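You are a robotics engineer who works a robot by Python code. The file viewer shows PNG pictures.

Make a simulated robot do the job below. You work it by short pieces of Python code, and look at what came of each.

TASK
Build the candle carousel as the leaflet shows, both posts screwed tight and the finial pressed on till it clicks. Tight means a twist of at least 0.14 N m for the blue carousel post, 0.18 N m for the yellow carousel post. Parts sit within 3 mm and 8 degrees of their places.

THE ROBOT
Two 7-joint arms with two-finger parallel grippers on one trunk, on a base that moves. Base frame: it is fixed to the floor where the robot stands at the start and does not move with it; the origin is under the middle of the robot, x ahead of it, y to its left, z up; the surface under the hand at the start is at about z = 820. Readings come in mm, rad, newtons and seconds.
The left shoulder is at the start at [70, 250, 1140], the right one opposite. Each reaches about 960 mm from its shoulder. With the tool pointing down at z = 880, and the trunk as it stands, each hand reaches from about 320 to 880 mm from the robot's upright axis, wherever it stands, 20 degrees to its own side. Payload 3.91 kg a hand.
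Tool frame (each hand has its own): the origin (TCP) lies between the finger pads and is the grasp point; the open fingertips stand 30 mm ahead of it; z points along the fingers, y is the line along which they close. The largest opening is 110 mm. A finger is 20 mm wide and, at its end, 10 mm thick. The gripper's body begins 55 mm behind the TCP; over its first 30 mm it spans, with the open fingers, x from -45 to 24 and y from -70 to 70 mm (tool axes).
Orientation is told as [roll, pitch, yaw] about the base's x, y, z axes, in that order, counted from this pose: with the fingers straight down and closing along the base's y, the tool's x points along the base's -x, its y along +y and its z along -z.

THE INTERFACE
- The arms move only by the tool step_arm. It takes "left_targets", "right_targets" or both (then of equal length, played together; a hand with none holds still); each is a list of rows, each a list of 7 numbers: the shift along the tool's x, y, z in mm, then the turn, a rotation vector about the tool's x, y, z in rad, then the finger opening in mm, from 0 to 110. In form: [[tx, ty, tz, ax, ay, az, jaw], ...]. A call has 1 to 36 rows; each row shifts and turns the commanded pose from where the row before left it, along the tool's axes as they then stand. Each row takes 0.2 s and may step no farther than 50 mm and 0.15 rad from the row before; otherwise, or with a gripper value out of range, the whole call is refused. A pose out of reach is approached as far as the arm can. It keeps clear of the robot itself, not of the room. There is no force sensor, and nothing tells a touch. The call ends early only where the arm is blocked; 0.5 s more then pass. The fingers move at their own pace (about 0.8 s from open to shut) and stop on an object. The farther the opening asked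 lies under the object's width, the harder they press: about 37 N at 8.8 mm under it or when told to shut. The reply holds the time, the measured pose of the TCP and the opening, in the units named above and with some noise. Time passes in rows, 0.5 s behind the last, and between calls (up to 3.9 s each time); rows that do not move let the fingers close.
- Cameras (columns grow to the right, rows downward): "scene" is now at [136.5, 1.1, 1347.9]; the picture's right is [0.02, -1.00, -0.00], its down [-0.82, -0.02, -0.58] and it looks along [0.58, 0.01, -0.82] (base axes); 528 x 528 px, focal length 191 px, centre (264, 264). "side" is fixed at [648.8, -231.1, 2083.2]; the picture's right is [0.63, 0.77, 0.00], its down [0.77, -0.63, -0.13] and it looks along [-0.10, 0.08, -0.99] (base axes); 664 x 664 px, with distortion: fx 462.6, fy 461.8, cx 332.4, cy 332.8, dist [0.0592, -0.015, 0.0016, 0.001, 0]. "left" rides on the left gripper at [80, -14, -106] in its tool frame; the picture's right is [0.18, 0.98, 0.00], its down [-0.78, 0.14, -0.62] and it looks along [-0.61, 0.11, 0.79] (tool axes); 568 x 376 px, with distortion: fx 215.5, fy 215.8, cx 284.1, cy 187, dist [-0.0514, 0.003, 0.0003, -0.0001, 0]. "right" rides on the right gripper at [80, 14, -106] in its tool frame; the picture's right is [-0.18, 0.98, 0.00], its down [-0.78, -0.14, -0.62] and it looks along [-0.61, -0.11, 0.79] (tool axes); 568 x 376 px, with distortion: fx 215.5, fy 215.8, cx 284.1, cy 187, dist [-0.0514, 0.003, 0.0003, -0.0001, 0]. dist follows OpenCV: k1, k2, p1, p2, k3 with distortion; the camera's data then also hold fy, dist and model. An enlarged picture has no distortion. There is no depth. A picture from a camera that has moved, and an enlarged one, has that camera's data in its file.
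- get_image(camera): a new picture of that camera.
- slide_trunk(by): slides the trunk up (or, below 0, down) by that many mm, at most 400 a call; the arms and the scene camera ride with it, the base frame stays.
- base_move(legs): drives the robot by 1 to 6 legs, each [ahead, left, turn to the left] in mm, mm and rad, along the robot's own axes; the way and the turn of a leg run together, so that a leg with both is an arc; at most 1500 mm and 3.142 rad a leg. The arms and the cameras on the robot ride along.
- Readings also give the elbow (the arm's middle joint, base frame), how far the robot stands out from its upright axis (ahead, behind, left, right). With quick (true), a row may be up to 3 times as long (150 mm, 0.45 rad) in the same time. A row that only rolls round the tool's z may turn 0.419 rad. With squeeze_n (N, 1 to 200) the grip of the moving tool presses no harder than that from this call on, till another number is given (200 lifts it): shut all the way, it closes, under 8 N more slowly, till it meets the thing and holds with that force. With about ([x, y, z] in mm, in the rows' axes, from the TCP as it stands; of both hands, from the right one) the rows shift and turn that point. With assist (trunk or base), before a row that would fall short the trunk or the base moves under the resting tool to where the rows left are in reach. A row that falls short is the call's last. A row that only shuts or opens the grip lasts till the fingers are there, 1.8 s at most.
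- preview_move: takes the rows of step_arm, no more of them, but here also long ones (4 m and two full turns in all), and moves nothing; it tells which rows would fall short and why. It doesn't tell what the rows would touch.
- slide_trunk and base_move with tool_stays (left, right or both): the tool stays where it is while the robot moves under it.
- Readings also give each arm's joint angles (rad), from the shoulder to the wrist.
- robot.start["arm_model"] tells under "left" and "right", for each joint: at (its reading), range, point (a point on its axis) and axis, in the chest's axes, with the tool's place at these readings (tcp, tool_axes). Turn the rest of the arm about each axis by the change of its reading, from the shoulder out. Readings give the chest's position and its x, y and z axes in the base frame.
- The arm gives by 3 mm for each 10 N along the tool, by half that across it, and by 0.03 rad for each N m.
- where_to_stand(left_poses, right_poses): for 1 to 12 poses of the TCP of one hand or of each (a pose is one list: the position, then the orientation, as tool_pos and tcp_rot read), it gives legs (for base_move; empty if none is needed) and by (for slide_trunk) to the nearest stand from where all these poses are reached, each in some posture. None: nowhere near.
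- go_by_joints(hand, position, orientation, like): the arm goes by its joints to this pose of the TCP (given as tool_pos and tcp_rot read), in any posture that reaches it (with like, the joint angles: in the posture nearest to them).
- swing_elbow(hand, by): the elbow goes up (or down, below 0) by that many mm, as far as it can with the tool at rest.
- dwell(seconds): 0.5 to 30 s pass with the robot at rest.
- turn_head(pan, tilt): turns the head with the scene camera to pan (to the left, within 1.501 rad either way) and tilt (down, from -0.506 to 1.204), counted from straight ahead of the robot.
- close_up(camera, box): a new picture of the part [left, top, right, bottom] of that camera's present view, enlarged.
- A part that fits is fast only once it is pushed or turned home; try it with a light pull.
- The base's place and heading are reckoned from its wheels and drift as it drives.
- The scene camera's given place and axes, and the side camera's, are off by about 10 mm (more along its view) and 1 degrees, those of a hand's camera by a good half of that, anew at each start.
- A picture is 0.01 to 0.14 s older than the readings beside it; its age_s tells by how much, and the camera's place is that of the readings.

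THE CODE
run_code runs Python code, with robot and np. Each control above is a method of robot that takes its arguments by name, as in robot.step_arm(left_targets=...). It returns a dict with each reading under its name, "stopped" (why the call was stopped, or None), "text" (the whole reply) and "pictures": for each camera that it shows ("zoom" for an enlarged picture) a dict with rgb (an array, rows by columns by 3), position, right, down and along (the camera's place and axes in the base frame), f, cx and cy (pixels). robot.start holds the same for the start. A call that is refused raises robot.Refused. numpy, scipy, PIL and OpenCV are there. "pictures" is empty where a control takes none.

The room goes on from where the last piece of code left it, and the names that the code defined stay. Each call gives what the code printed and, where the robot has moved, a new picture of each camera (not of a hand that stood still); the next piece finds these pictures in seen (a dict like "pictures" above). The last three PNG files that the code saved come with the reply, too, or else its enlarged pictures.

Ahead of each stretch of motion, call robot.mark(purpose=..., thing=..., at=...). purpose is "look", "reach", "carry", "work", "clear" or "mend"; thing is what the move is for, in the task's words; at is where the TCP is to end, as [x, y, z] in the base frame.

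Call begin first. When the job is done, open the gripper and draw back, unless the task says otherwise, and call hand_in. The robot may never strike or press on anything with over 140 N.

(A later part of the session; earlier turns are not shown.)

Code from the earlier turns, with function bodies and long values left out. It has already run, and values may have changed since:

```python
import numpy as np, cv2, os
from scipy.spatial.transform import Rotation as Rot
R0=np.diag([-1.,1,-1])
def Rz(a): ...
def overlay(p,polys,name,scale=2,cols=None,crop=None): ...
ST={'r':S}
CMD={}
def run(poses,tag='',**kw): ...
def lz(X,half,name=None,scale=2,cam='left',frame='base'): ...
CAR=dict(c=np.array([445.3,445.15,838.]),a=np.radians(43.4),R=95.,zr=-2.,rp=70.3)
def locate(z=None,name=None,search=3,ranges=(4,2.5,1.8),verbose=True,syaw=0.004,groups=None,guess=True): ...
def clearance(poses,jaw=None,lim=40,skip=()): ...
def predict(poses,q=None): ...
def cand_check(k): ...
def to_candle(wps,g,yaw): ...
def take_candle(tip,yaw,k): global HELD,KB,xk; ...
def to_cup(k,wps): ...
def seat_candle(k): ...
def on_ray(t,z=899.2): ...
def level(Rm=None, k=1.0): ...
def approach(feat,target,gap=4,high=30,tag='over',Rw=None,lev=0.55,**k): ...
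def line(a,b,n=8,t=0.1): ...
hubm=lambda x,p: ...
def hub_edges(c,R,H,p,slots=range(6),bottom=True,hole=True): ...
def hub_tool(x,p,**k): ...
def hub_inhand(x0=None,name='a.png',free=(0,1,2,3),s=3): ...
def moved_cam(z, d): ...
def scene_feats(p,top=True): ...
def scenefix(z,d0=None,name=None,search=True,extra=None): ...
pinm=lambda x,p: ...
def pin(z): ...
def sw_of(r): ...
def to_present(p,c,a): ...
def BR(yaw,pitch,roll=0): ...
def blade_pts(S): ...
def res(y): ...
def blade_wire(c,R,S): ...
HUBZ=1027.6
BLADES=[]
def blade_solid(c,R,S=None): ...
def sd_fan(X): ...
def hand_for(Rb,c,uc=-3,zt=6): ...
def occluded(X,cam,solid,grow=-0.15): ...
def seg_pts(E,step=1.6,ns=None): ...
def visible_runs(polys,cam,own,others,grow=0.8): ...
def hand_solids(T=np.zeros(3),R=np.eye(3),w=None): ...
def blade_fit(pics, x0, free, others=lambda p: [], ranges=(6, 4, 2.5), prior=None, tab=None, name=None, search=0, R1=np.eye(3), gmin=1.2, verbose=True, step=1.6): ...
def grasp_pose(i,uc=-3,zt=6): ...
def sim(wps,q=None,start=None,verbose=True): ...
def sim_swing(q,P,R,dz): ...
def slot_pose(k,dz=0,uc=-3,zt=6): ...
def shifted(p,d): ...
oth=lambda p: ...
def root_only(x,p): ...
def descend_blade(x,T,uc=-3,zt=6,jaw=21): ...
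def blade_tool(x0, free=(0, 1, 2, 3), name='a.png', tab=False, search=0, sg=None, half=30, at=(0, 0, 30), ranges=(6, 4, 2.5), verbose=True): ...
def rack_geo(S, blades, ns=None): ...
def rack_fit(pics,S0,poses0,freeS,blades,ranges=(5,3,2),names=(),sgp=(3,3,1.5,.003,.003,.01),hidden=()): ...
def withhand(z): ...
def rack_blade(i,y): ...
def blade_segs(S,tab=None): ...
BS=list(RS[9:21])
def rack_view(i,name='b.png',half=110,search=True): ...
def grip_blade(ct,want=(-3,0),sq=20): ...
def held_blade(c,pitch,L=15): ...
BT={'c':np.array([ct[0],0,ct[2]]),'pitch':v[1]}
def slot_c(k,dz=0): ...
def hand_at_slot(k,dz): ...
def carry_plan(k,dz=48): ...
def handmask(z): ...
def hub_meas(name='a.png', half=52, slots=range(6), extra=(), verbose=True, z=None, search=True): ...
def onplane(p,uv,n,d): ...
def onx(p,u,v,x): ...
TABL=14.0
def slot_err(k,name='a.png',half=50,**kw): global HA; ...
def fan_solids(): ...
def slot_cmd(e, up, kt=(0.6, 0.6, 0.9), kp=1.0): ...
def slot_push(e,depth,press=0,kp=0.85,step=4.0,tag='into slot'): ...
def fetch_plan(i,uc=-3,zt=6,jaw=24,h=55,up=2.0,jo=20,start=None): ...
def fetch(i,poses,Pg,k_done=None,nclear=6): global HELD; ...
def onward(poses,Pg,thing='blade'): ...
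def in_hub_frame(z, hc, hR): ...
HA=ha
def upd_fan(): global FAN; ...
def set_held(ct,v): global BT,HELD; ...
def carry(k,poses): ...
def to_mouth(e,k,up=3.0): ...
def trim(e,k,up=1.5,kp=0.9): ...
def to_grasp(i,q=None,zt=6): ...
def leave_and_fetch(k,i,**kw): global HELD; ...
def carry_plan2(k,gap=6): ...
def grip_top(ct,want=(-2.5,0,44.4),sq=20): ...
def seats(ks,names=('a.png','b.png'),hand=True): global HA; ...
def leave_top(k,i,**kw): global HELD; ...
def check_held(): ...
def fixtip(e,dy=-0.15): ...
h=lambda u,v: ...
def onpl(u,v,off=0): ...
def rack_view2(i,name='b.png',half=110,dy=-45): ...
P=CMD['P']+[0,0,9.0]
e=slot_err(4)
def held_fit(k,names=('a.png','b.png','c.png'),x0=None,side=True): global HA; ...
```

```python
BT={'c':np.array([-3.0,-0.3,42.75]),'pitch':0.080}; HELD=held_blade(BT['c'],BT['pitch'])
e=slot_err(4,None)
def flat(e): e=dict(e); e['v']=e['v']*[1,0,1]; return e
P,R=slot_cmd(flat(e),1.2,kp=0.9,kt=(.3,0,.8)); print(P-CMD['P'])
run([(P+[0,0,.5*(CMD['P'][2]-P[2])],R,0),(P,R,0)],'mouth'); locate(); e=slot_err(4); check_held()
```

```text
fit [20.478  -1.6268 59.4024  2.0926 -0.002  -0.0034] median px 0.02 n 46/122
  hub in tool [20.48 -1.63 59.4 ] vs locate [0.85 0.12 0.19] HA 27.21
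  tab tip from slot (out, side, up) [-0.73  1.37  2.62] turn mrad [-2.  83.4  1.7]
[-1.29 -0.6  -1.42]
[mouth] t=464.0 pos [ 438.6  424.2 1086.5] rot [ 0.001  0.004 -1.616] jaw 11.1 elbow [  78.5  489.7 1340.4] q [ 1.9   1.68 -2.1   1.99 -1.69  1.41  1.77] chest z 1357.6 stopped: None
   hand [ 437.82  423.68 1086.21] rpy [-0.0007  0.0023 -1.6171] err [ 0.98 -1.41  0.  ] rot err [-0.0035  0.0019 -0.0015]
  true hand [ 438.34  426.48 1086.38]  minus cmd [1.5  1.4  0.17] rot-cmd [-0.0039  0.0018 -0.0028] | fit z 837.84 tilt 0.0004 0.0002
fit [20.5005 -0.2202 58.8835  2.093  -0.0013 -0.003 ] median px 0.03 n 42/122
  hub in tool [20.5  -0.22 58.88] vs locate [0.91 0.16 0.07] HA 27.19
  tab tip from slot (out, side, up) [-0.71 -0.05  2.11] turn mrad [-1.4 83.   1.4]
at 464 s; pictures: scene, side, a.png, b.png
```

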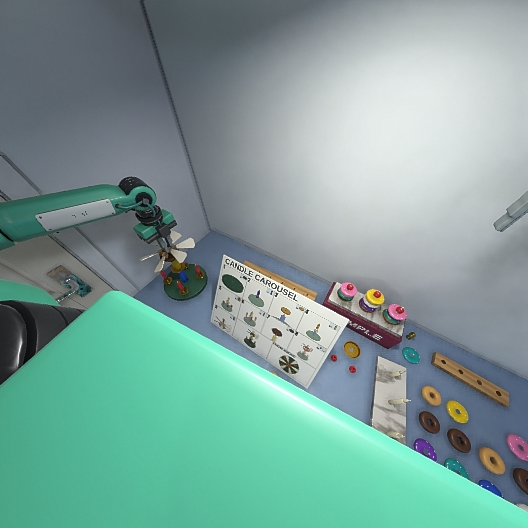

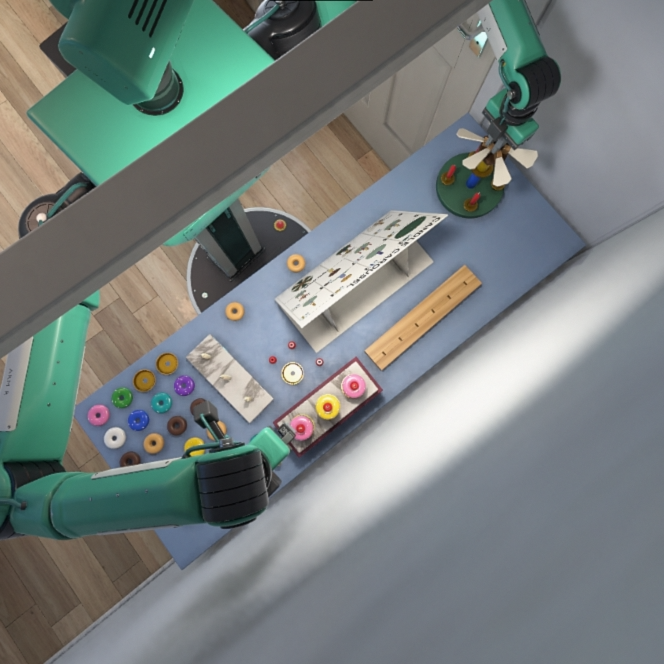

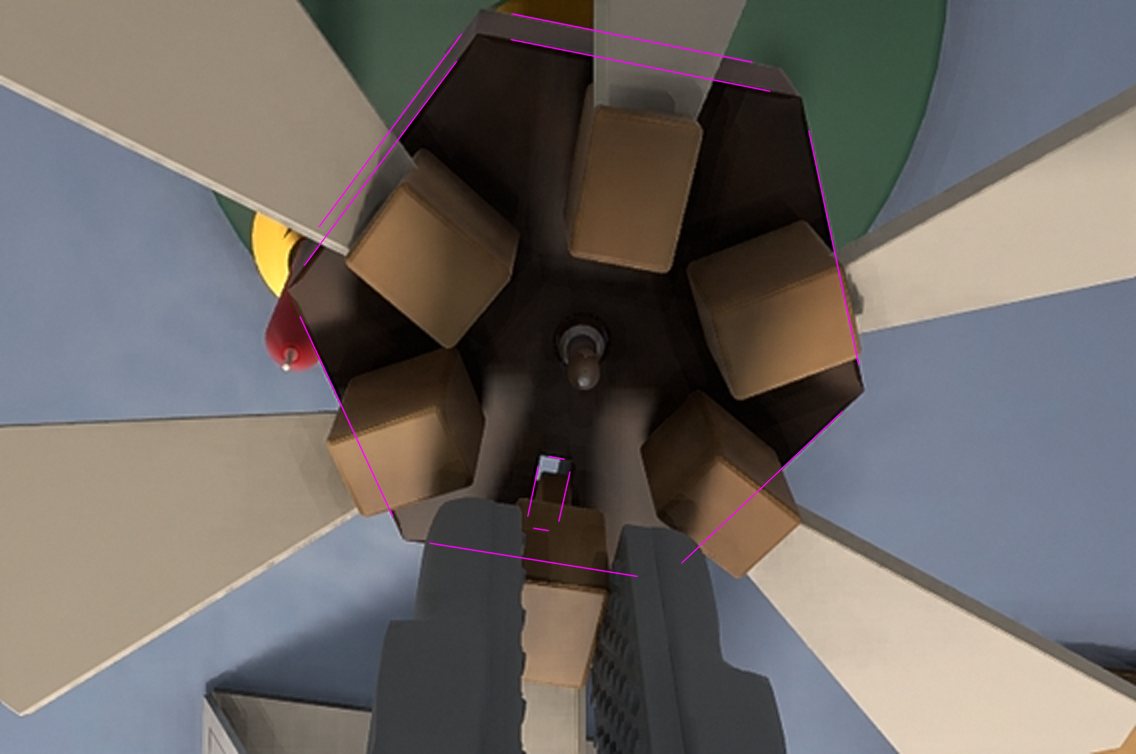

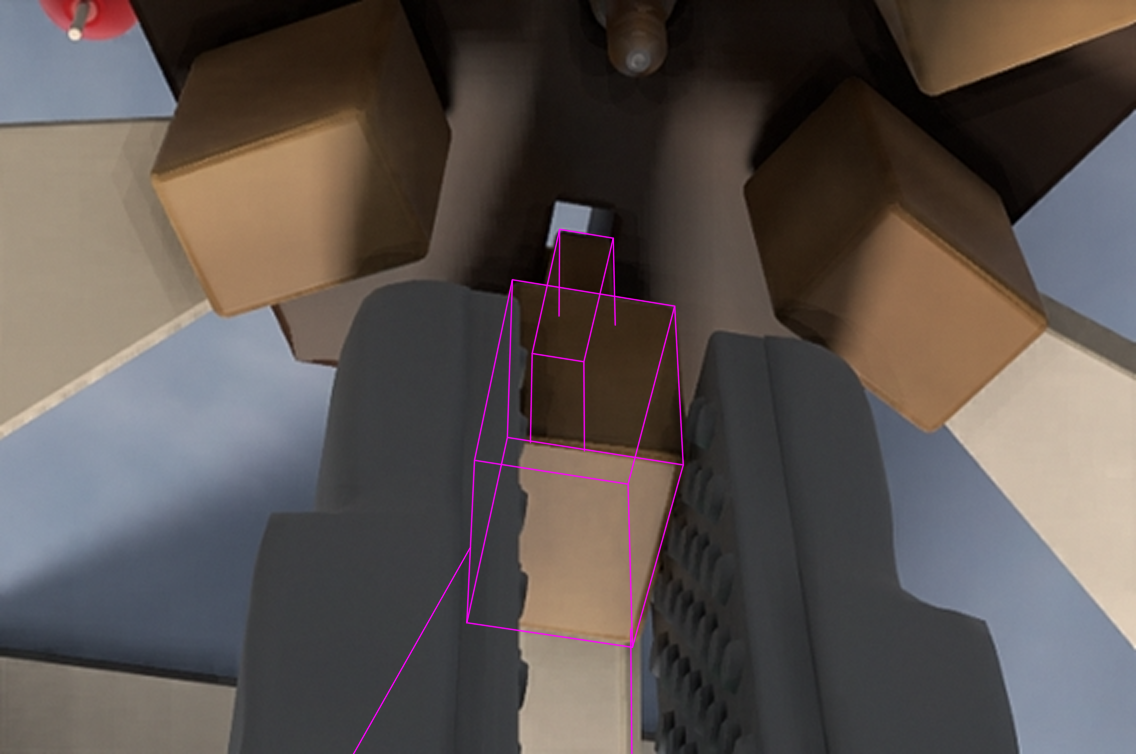

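```python
P=CMD['P']+CMD['R']@np.array([-0.25,0,0])
robot.mark(purpose='work',thing='blade',at=[float(a) for a in P+[0,0,-8]])
run([(P+[0,0,-d],CMD['R'],0) for d in (1.5,3.2,5.0)],'enter'); locate(); e=slot_err(4); check_held()
```

```text
[enter] t=465.0 pos [ 438.6  424.1 1081.7] rot [ 0.001  0.004 -1.616] jaw 11.1 elbow [  76.2  493.9 1339.1] q [ 1.89  1.67 -2.1   1.99 -1.69  1.39  1.77] chest z 1357.6 stopped: None
   hand [ 437.26  422.53 1081.53] rpy [-0.0002  0.0046 -1.6174] err [ 0.43 -2.31  0.32] rot err [-0.0012  0.0014 -0.0018]
  true hand [ 437.81  425.29 1080.52]  minus cmd [ 0.98  0.45 -0.69] rot-cmd [-0.003   0.0005 -0.0031] | fit z 839.05 tilt 0.0018 0.0008
fit [20.807  -0.0744 53.3819  2.0908 -0.0005 -0.0036] median px 0.05 n 41/122
  hub in tool [20.81 -0.07 53.38] vs locate [ 0.03 -0.1   0.4 ] HA 27.05
  tab tip from slot (out, side, up) [-0.42 -0.14 -3.4 ] turn mrad [-0.7 83.6  3.6]
at 465 s; pictures: scene, left, side, a.png, b.png
```

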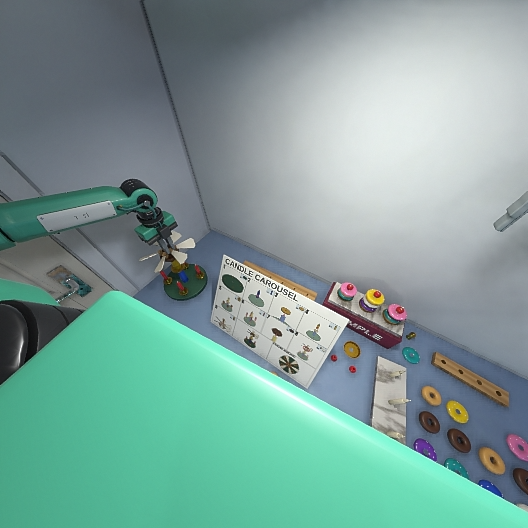

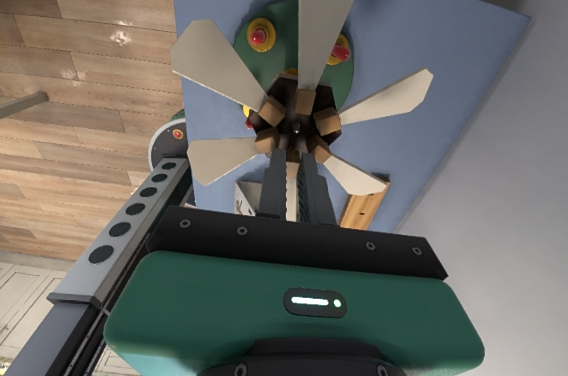

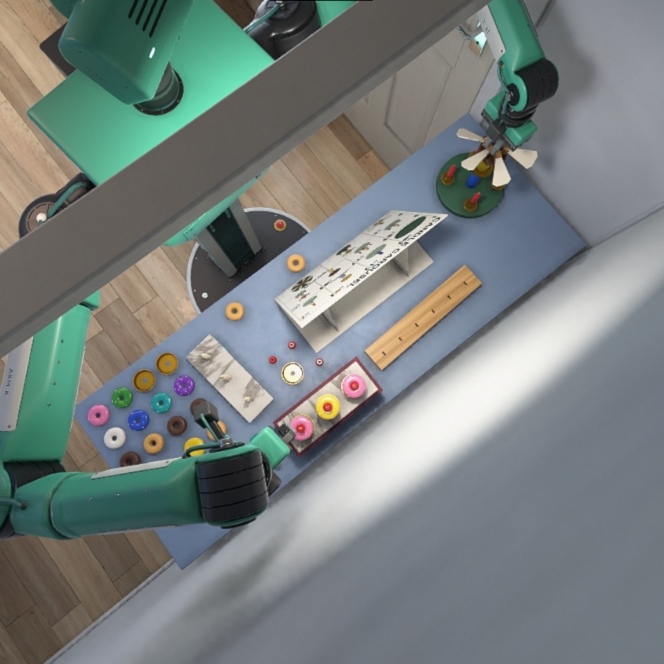

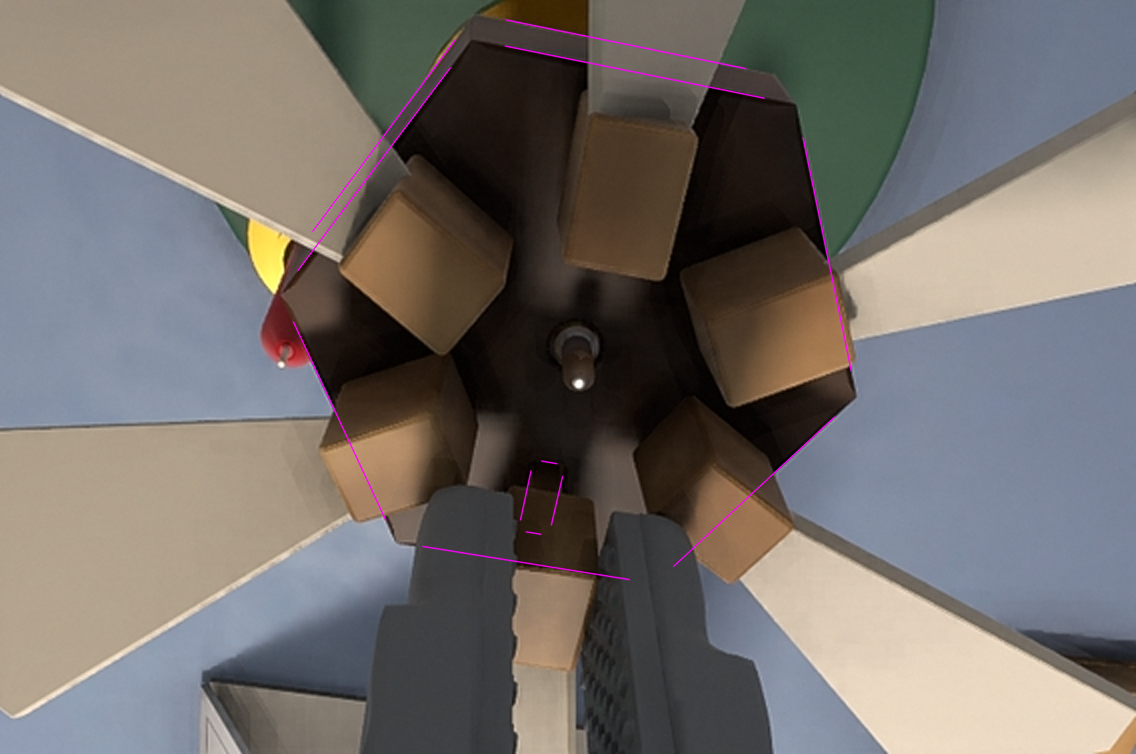

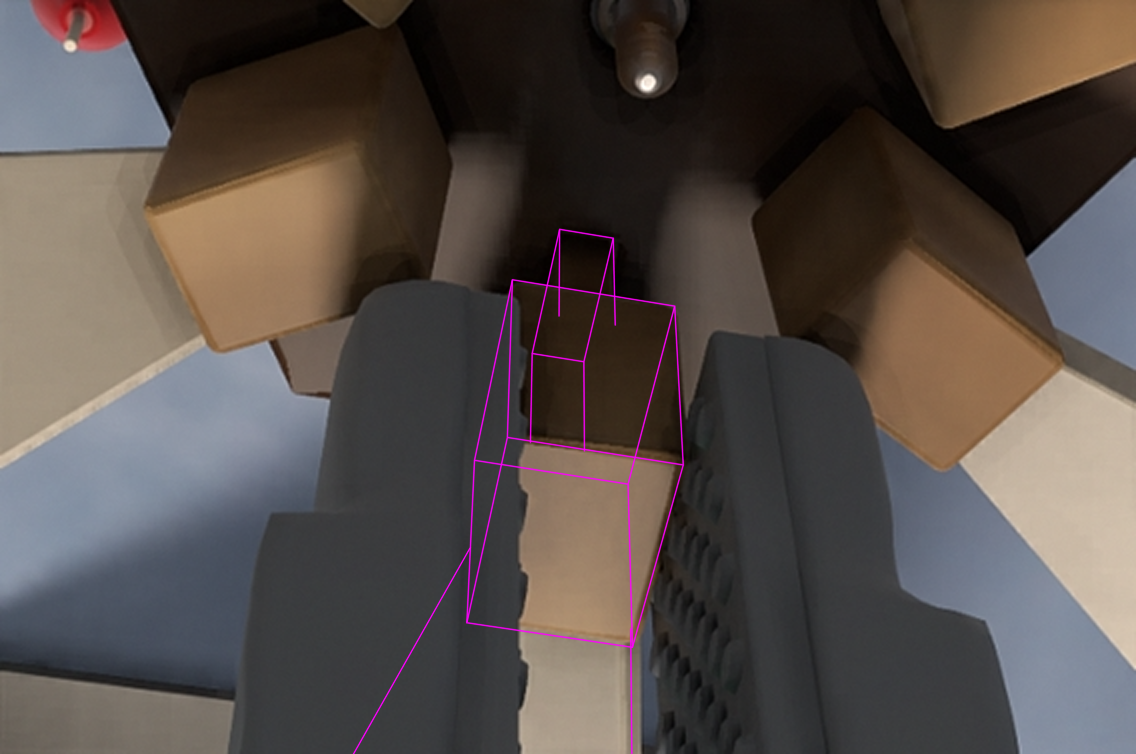

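```python
G=np.array([-3.3,0,27.1]); a=HA+4*np.pi/3; out=np.array([np.cos(a),np.sin(a),0]); side=np.cross([0,0,1],out)
P0,R_0=CMD['P'].copy(),CMD['R'].copy(); G0=P0+R_0@G
def leanpose(th,dr,dz): R=Rot.from_rotvec(side*np.radians(th)).as_matrix()@R_0; return (G0+out*dr+[0,0,dz]-R@G,R,0)
poses=[leanpose(0,0,-1.1),leanpose(0.5,-0.1,-2.1)]+[leanpose(12*t,-3.0*t,-2.1-0.7*t) for t in(.2,.45,.7,.9,1)]
HELD=[]; clearance(poses); predict(poses)
robot.mark(purpose='mend',thing='blade',at=[float(v) for v in poses[-1][0]])
run(poses,'lean'); locate()
BT={'c':G+R0@BR(0,-0.21)@np.array([1.0,0,-15.6])+[0,-.3,0],'pitch':-0.21}; HELD=held_blade(BT['c'],BT['pitch']); print(BT)
ct,pit=held_fit(4)
zs2=lz(ST['Th']+[0,0,-45],45,'c.png',cam='scene')
```

```text
clearance (7 rows): fing-fan 3@1; fing-post 11@4
predict: end q [ 1.87  1.64 -2.12  2.08 -1.92  1.43  1.94] err 0.0 elbow [  90.87  495.12 1344.5 ] arm centreline to {'leaflet': 237, 'wallL': 130, 'wallB': 334, 'post': 229, 'sample': 608, 'fan': 217} q7 range 1.78 1.94
[lean] t=466.7 pos [ 439.6  419.4 1079.2] rot [ 0.004  0.202 -1.62 ] jaw 11.2 elbow [  90.6  491.  1346.1] q [ 1.85  1.64 -2.1   2.08 -1.91  1.42  1.93] chest z 1359.6 stopped: None
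   hand [ 438.48  418.27 1078.81] rpy [ 0.0039  0.2046 -1.6187] err [ 1.78 -3.86  0.34] rot err [-0.0107 -0.0008 -0.0035]
  true hand [ 438.13  420.32 1077.85]  minus cmd [ 1.44 -1.82 -0.61] rot-cmd [-0.0122 -0.0011 -0.0052] | fit z 838.99 tilt 0.0015 0.0004
{'c': array([-7.53, -0.3 , 42.15]), 'pitch': -0.21}
fit [-2.9931  5.0167 -8.8225  0.0065 -0.0001 -0.0016] median px 0.22 n 266/305
blade in tool [-5.23 -0.5  44.33] yaw/pitch/roll deg [ 0.17 -4.34  0.32]
at 467 s; pictures: scene, left, side, a.png, b.png, c.png
```

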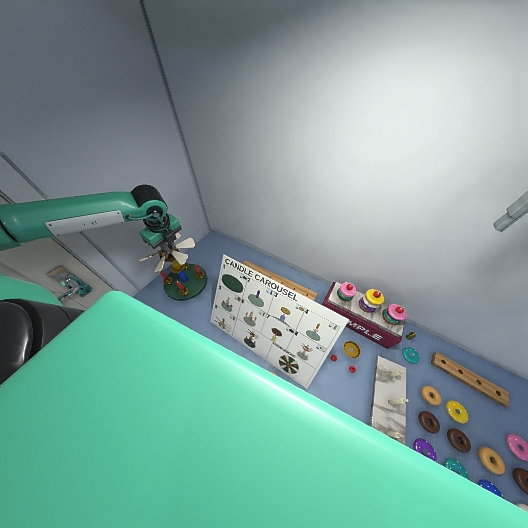

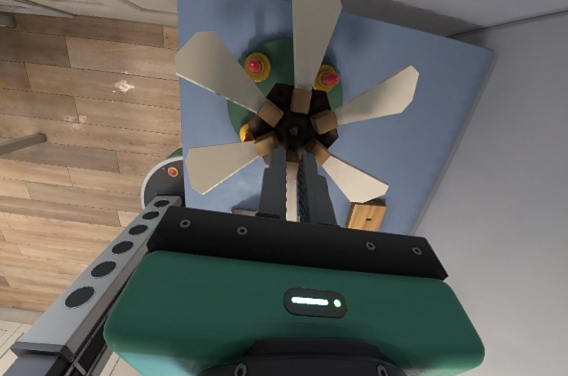

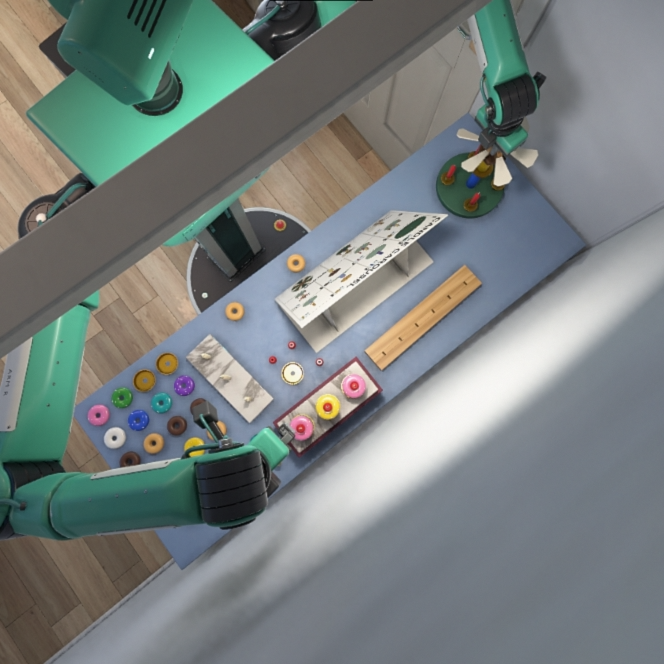

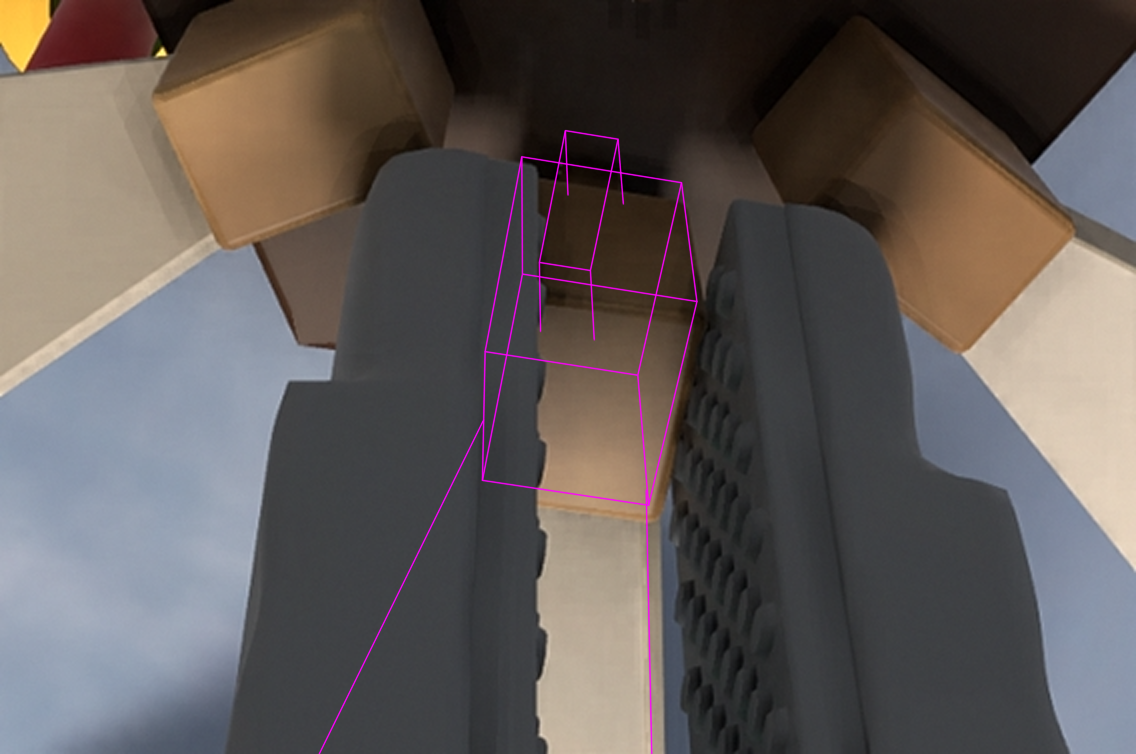

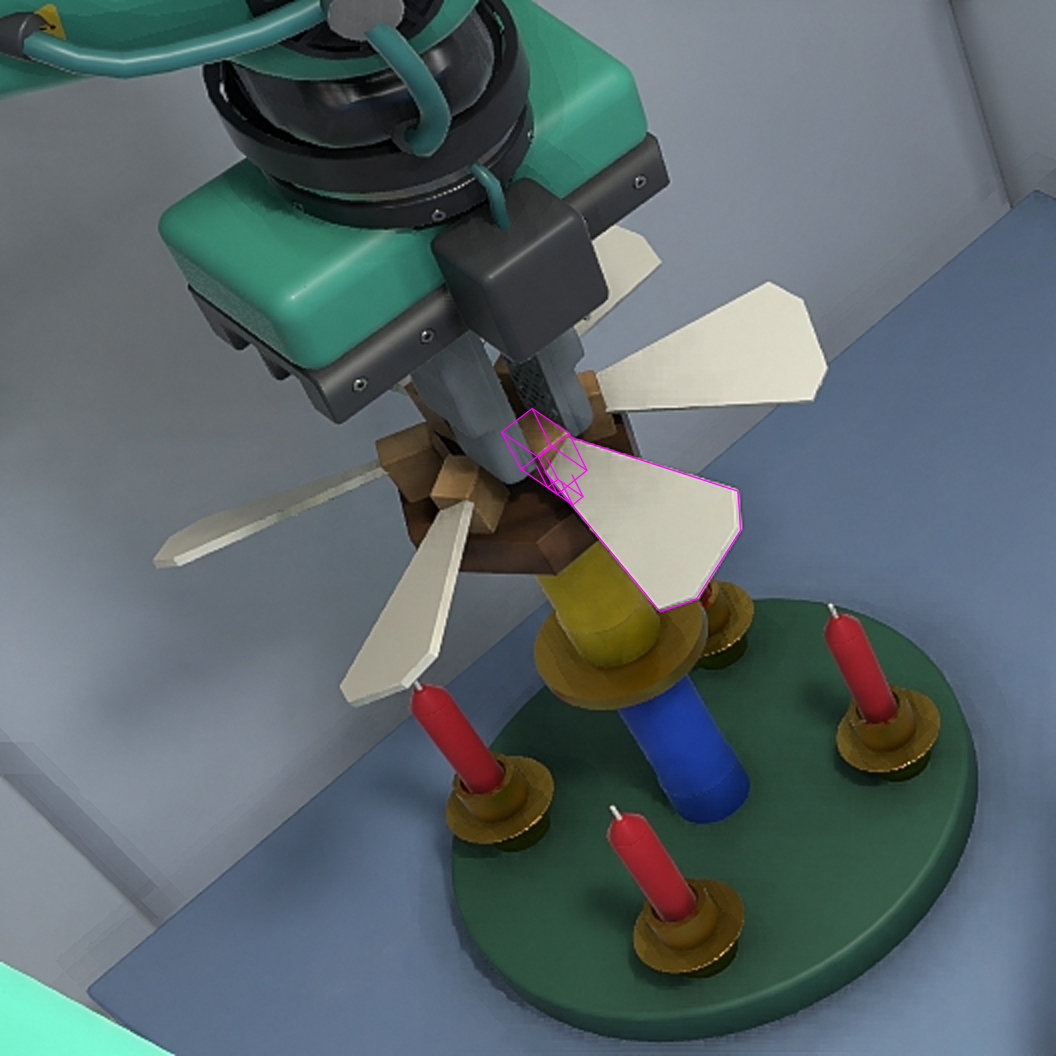

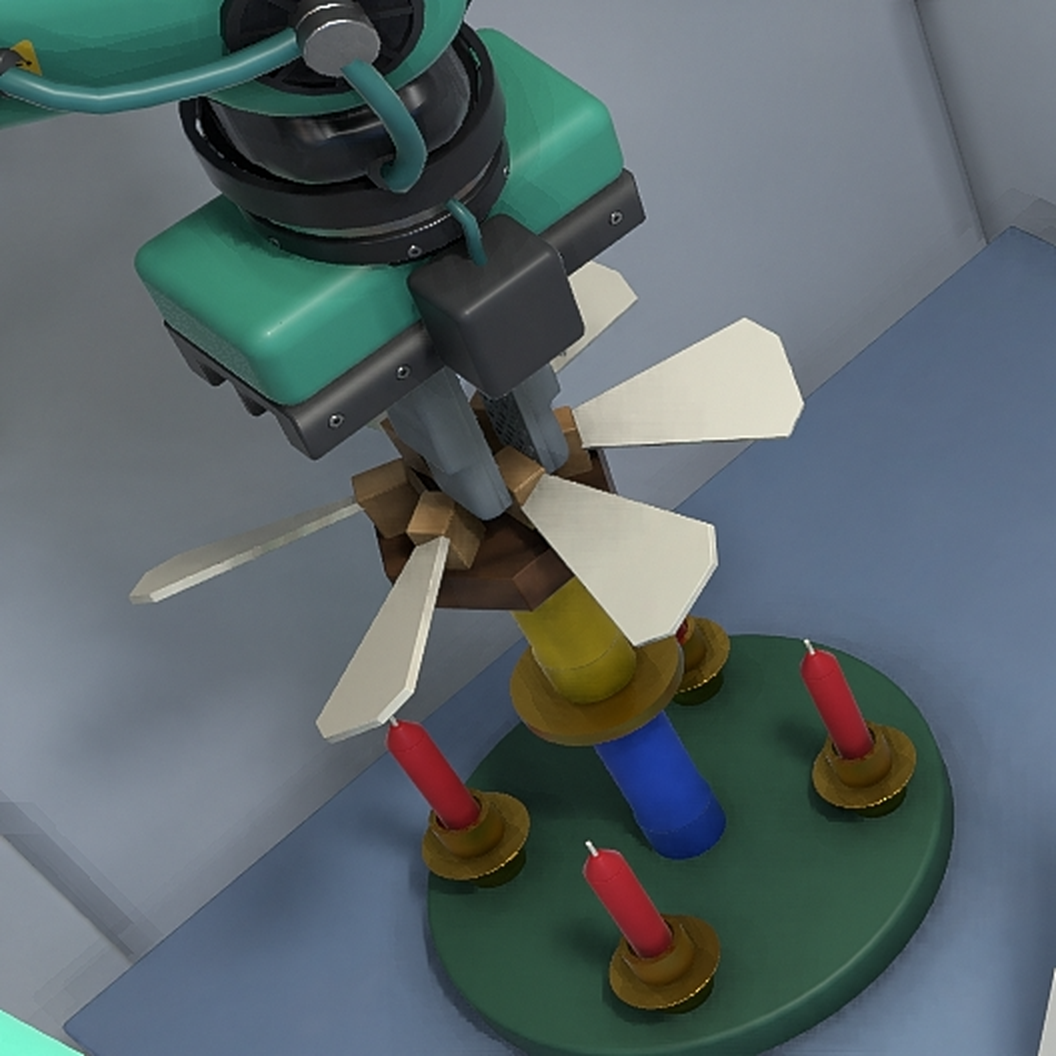

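```python
def held_fit2(k,x0,names=('a.png','b.png'),ranges=(4,3,2.5)):
    global HA
    z=lz(np.array([-8,0,36.]),26,frame='tool')
    hc,hR,ha=hub_meas('c.png',slots=[],extra=fan_solids(),verbose=True); HA=ha
    p1=in_hub_frame(z,hc,hR); occ=p1['occ']; Rm=Rz(HA)@hR.T; Th=np.r_[CAR['c'][:2],HUBZ]-Rm@hc
    fan=[s for j in BLADES for s in blade_solid(slot_c(j,.4),BR(HA+j*np.pi/3,0.065))]
    q2,d2=scenefix(lz(np.r_[CAR['c'][:2],1000],60,cam='scene')); q2['occ']=occ+fan
    R1=Rm@R0; x0=np.r_[Th+Rm@x0[:3],0,x0[3],0,BS,5.5,2,11.5]
    pr=lambda x:[0.5*((Rm.T@(x[:3]-Th))[1]+0.2)/0.1,0.5*x[3]/0.004,0.5*x[5]/0.004]
    x=blade_fit([p1,q2],x0,range(6),others=lambda p:p['occ'],tab=False,R1=R1,verbose=False,ranges=ranges,prior=pr,step=0.8)
    ct=Rm.T@(x[:3]-Th); Rb=R1@BR(*x[3:6]); Rs=Rz(HA+k*np.pi/3)
    print('blade in tool',ct,'yaw/pitch/roll deg',np.degrees(x[3:6]))
    print('root from its seat',Rs.T@(x[:3]-slot_c(k)),'tip',Rs.T@(x[:3]+Rb@[0,0,-TABL]-slot_c(k)),'tilt deg',np.degrees(Rot.from_matrix(Rs.T@Rb).as_rotvec()))
    tipplane=lambda r:(lambda n,o:(n@o-n[:2]@(CAR['c'][:2]+Rs[:2,0]*r))/n[2]-HUBZ)(Rm[:,2],Th+Rm[:,2]*30)
    print('fingertip plane above hub at r=13.3, 15.7: %.1f %.1f'%(tipplane(13.3),tipplane(15.7)))
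    E,sol=blade_segs(BS,(5.5,2,11.5)); W=[x[:3]+np.array(a)@Rb.T for a in E]
    overlay(p1,W,names[0]); overlay(q2,W,names[1]); return ct,x[4]
BT={'c':np.array([-5.4,-0.2,42.6]),'pitch':-0.075}; HELD=held_blade(BT['c'],BT['pitch'])
ct,pit=held_fit2(4,np.r_[BT['c'],BT['pitch']])
```

```text
fit [15.7632 -0.7907 55.6284  2.1137  0.0058 -0.2028] median px 0.06 n 32/84
  hub in tool [15.76 -0.79 55.63] vs locate [ 0.56 -0.02  1.19] HA 28.26
fit [-2.9642  5.006  -8.6425  0.0052  0.0008 -0.002 ] median px 0.21 n 267/305
blade in tool [-5.38 -0.52 42.12] yaw/pitch/roll deg [-0.06 -3.47  0.3 ]
root from its seat [ 0.33 -0.25  8.97] tip [-1.66 -0.05 -4.89] tilt deg [ 0.71  8.15 -1.2 ]
fingertip plane above hub at r=13.3, 15.7: 23.4 22.9
at 467 s; pictures: c.png, a.png, b.png
```

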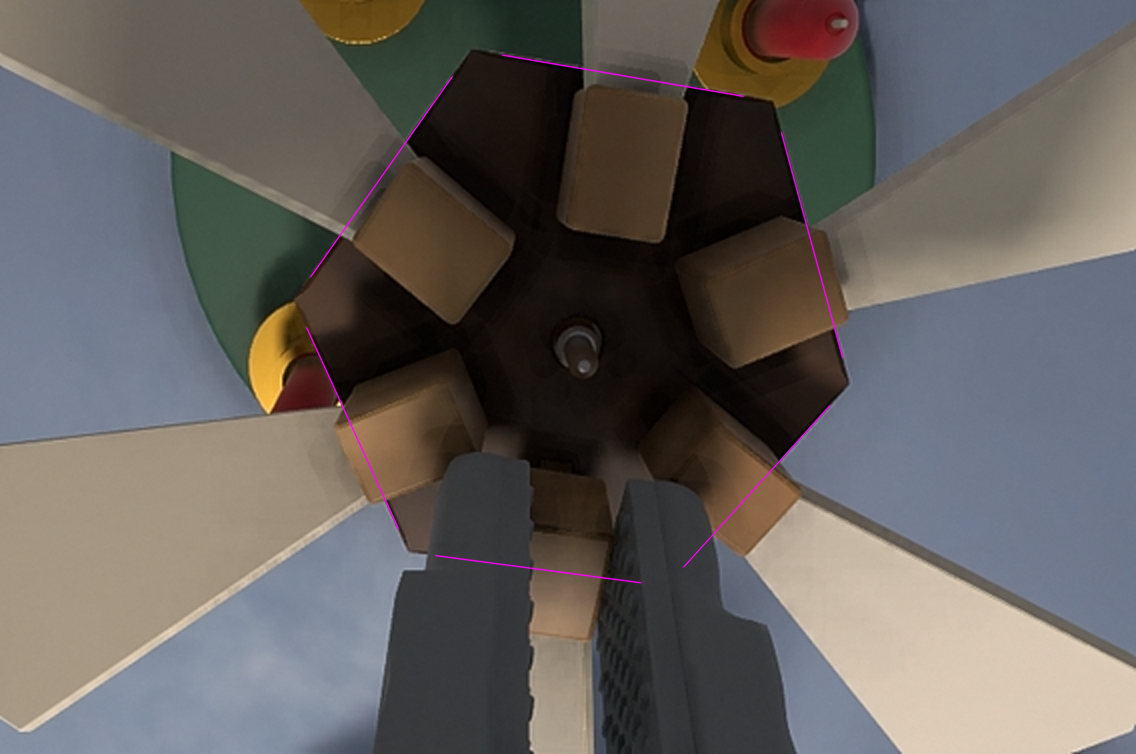

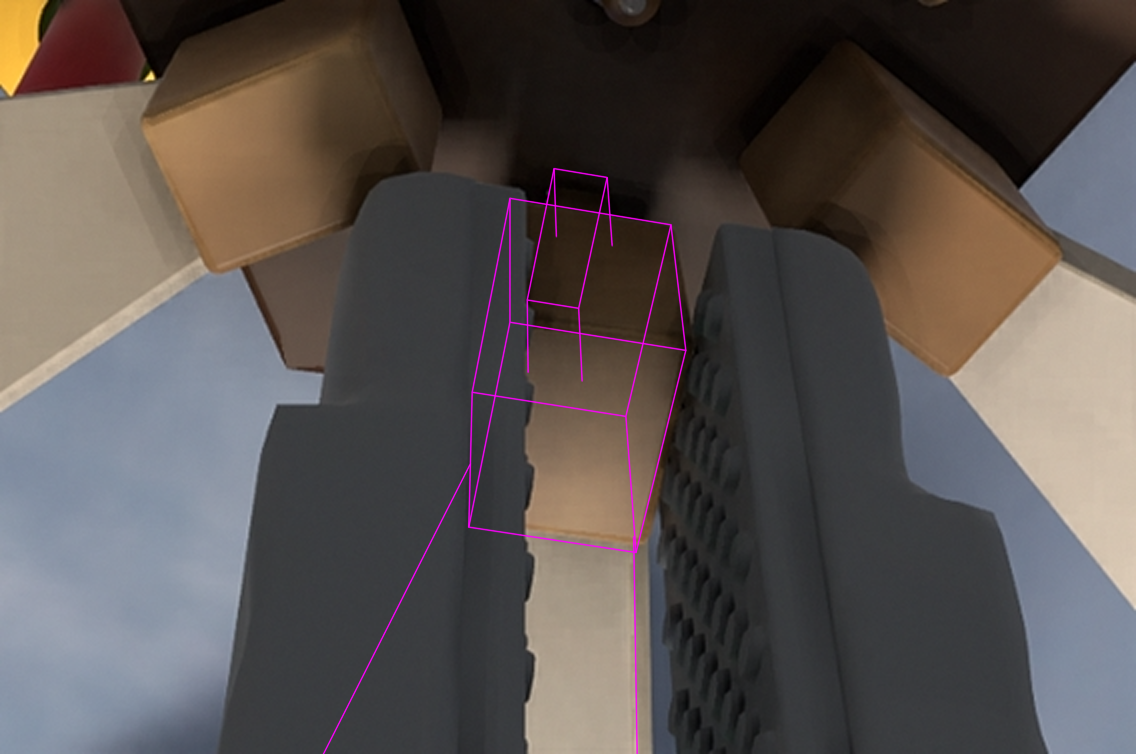

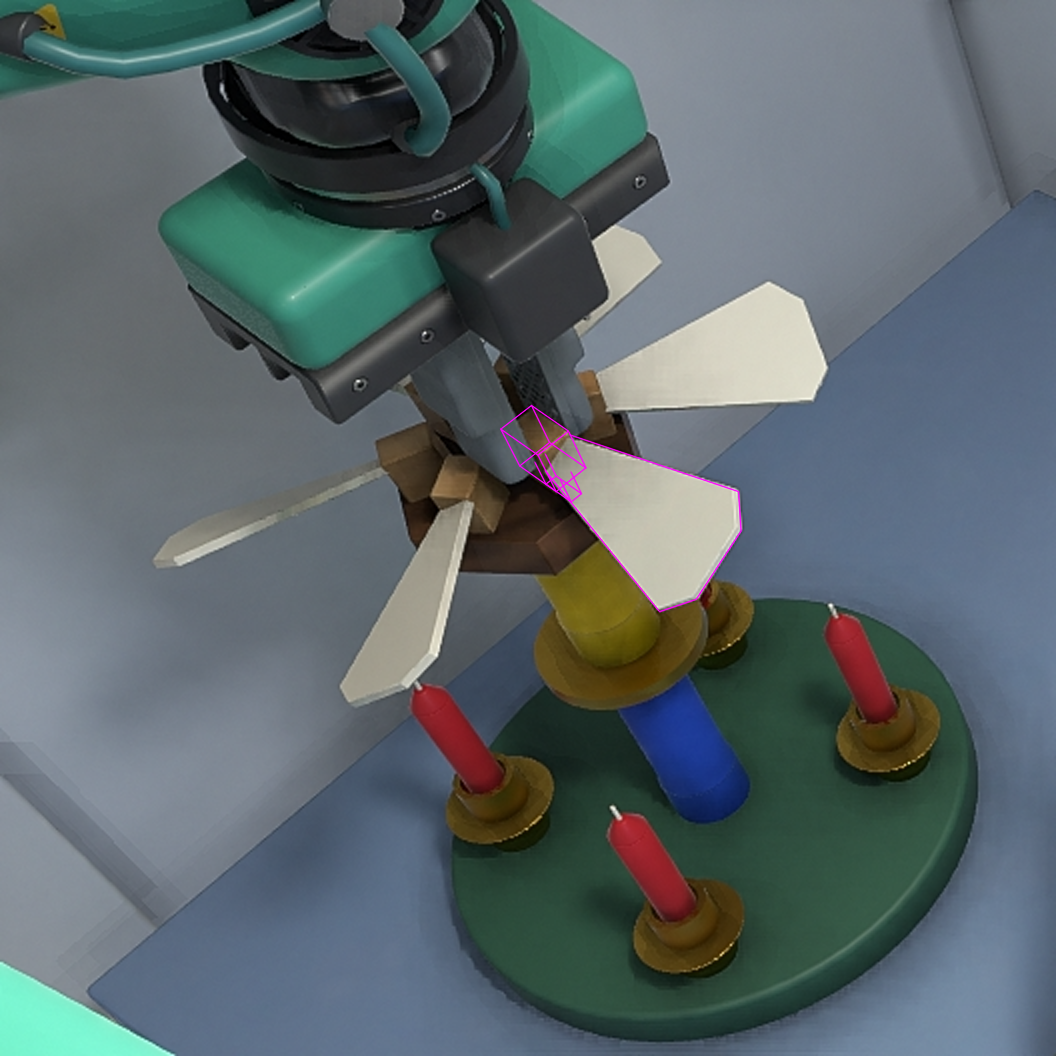

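```python
P0=CMD['P'].copy(); R=CMD['R']
robot.mark(purpose='mend',thing='blade',at=[float(v) for v in P0-out*3.2+[0,0,-1.3]])
run([(P0-out*3.2*t+[0,0,-1.3*t],R,0) for t in(.33,.67,1)],'upright'); locate()
BT={'c':np.array([-7.2,-0.2,42.2]),'pitch':-0.19}; HELD=held_blade(BT['c'],BT['pitch'])
ct,pit=held_fit2(4,np.r_[BT['c'],BT['pitch']],ranges=(6,4,3,2.5))
```

```text
[upright] t=467.8 pos [ 438.   422.6 1079.4] rot [ 0.006  0.209 -1.614] jaw 11.1 elbow [  89.8  494.5 1346.3] q [ 1.85  1.64 -2.1   2.08 -1.92  1.42  1.93] chest z 1359.6 stopped: None
   hand [ 436.66  422.75 1078.26] rpy [ 0.0047  0.2092 -1.6157] err [-0.19 -2.58  1.1 ] rot err [-0.0062 -0.0019 -0.0007]
  true hand [ 437.28  424.53 1077.2 ]  minus cmd [ 0.42 -0.8   0.03] rot-cmd [-0.0077 -0.0026 -0.0018] | fit z 839.10 tilt 0.0014 0.0008
fit [12.1017  0.0634 54.1151  2.0859  0.0066 -0.2077] median px 0.01 n 32/84
  hub in tool [12.1   0.06 54.12] vs locate [ 1.09 -0.24  1.1 ] HA 26.87
fit [-2.9581  5.0344 -8.8759  0.006  -0.0003 -0.0013] median px 0.24 n 275/305
blade in tool [-7.28 -0.55 41.68] yaw/pitch/roll deg [  0.11 -10.62   0.4 ]
root from its seat [-1.56 -0.5   8.16] tip [-1.88 -0.31 -5.83] tilt deg [0.79 1.28 0.56]
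fingertip plane above hub at r=13.3, 15.7: 21.8 21.3
at 468 s; pictures: scene, left, side, c.png, a.png, b.png
```

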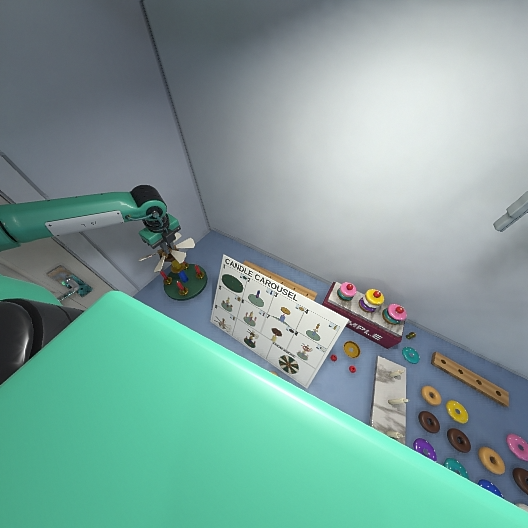

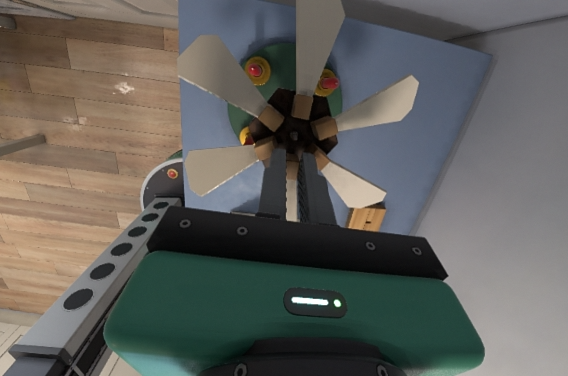

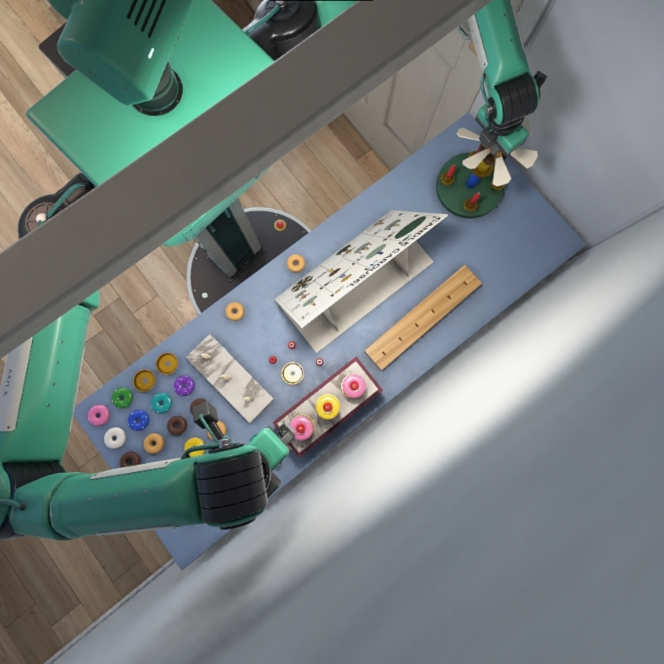

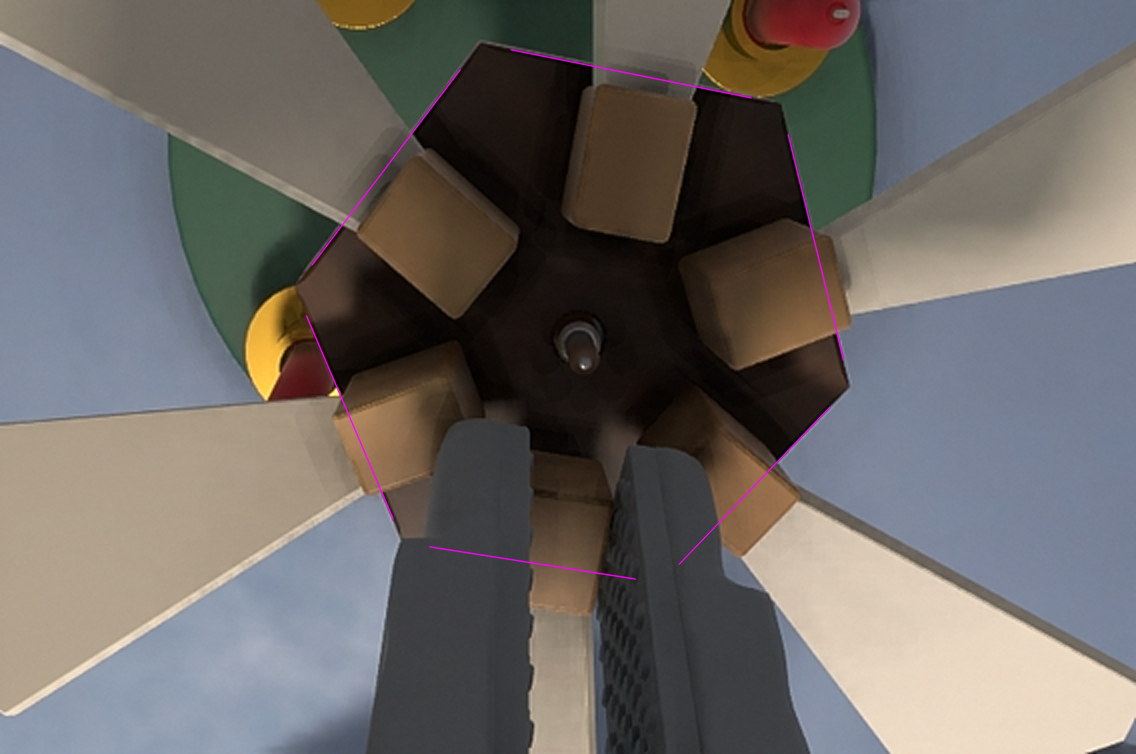

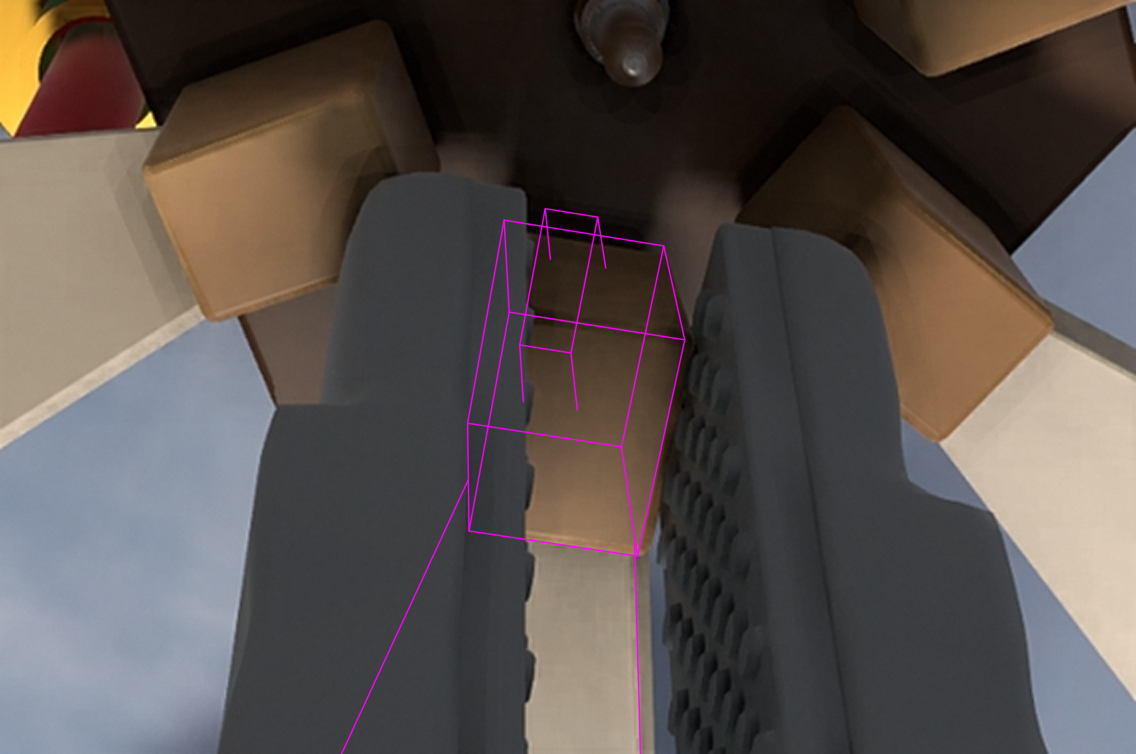

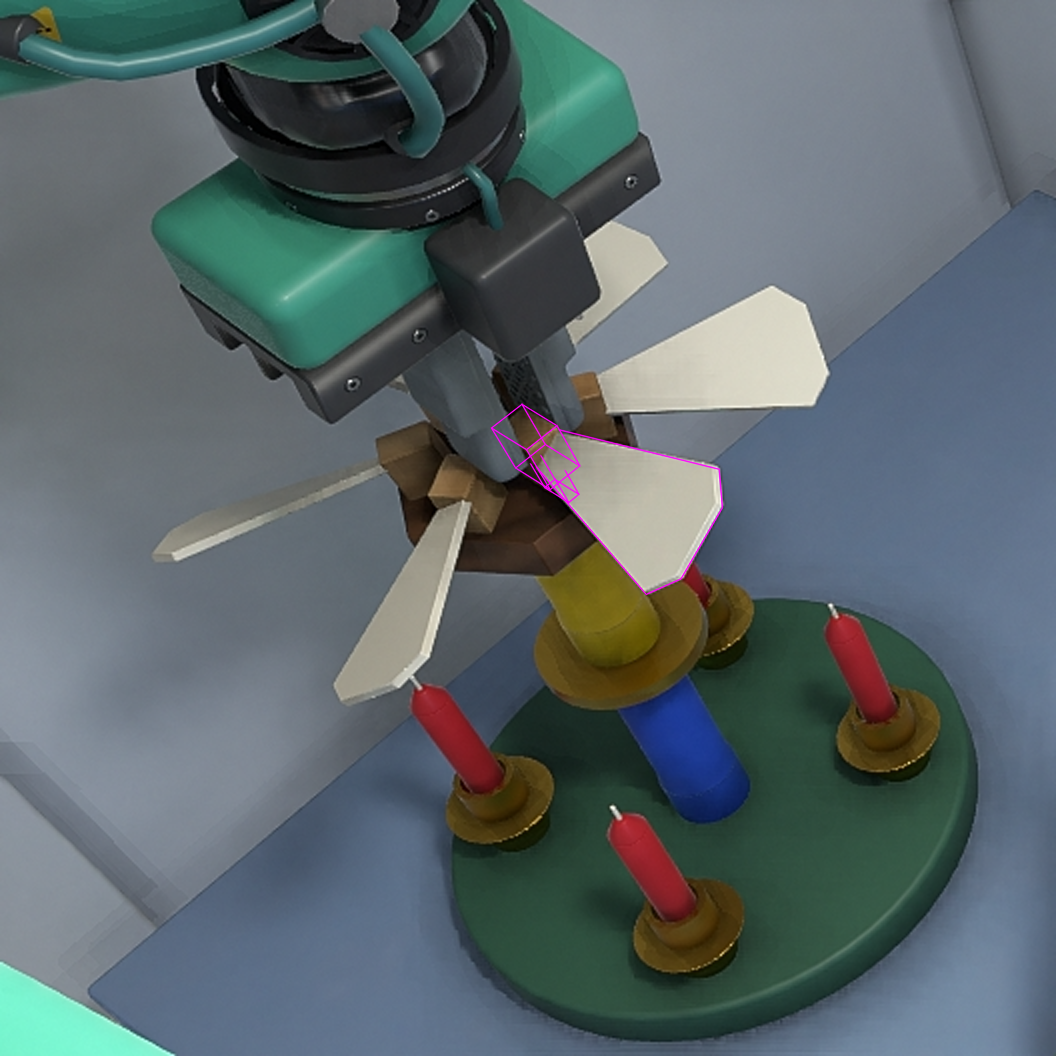

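```python
P0=CMD['P'].copy(); R=CMD['R']
robot.mark(purpose='work',thing='blade',at=[float(v) for v in P0+out*1.4+[0,0,-1.1]])
run([(P0+out*1.0+[0,0,-.4],R,0),(P0+out*1.4+[0,0,-1.1],R,0)],'centre'); locate()
BT={'c':np.array([-7.3,-0.2,41.9]),'pitch':-0.186}; HELD=held_blade(BT['c'],BT['pitch'])
ct,pit=held_fit2(4,np.r_[BT['c'],BT['pitch']],ranges=(4,3,2.5))
```

```text
[centre] t=468.3 pos [ 439.1  422.  1078.3] rot [ 0.005  0.213 -1.61 ] jaw 11.1 elbow [  89.5  490.2 1349.3] q [ 1.84  1.64 -2.1   2.08 -1.92  1.42  1.94] chest z 1358.6 stopped: None
   hand [ 437.18  422.18 1078.11] rpy [ 0.0066  0.2142 -1.6122] err [ 0.4  -1.76  2.04] rot err [-0.0013 -0.0039  0.0024]
  true hand [ 436.93  424.01 1076.69]  minus cmd [0.14 0.07 0.62] rot-cmd [-0.0026 -0.0044 -0.0001] | fit z 839.45 tilt 0.0013 0.0006
fit [12.231   0.1591 53.4789  2.0825  0.0085 -0.2128] median px 0.02 n 31/84
  hub in tool [12.23  0.16 53.48] vs locate [ 0.86 -0.44  0.79] HA 26.78
fit [-2.9005  5.1793 -9.0184  0.0044 -0.0003 -0.0015] median px 0.22 n 273/305
blade in tool [-7.3  -0.6  41.56] yaw/pitch/roll deg [  0.22 -10.96   0.4 ]
root from its seat [-1.48 -0.58  7.52] tip [-1.78 -0.36 -6.48] tilt deg [0.92 1.23 0.85]
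fingertip plane above hub at r=13.3, 15.7: 21.1 20.6
at 468 s; pictures: scene, side, c.png, a.png, b.png
```

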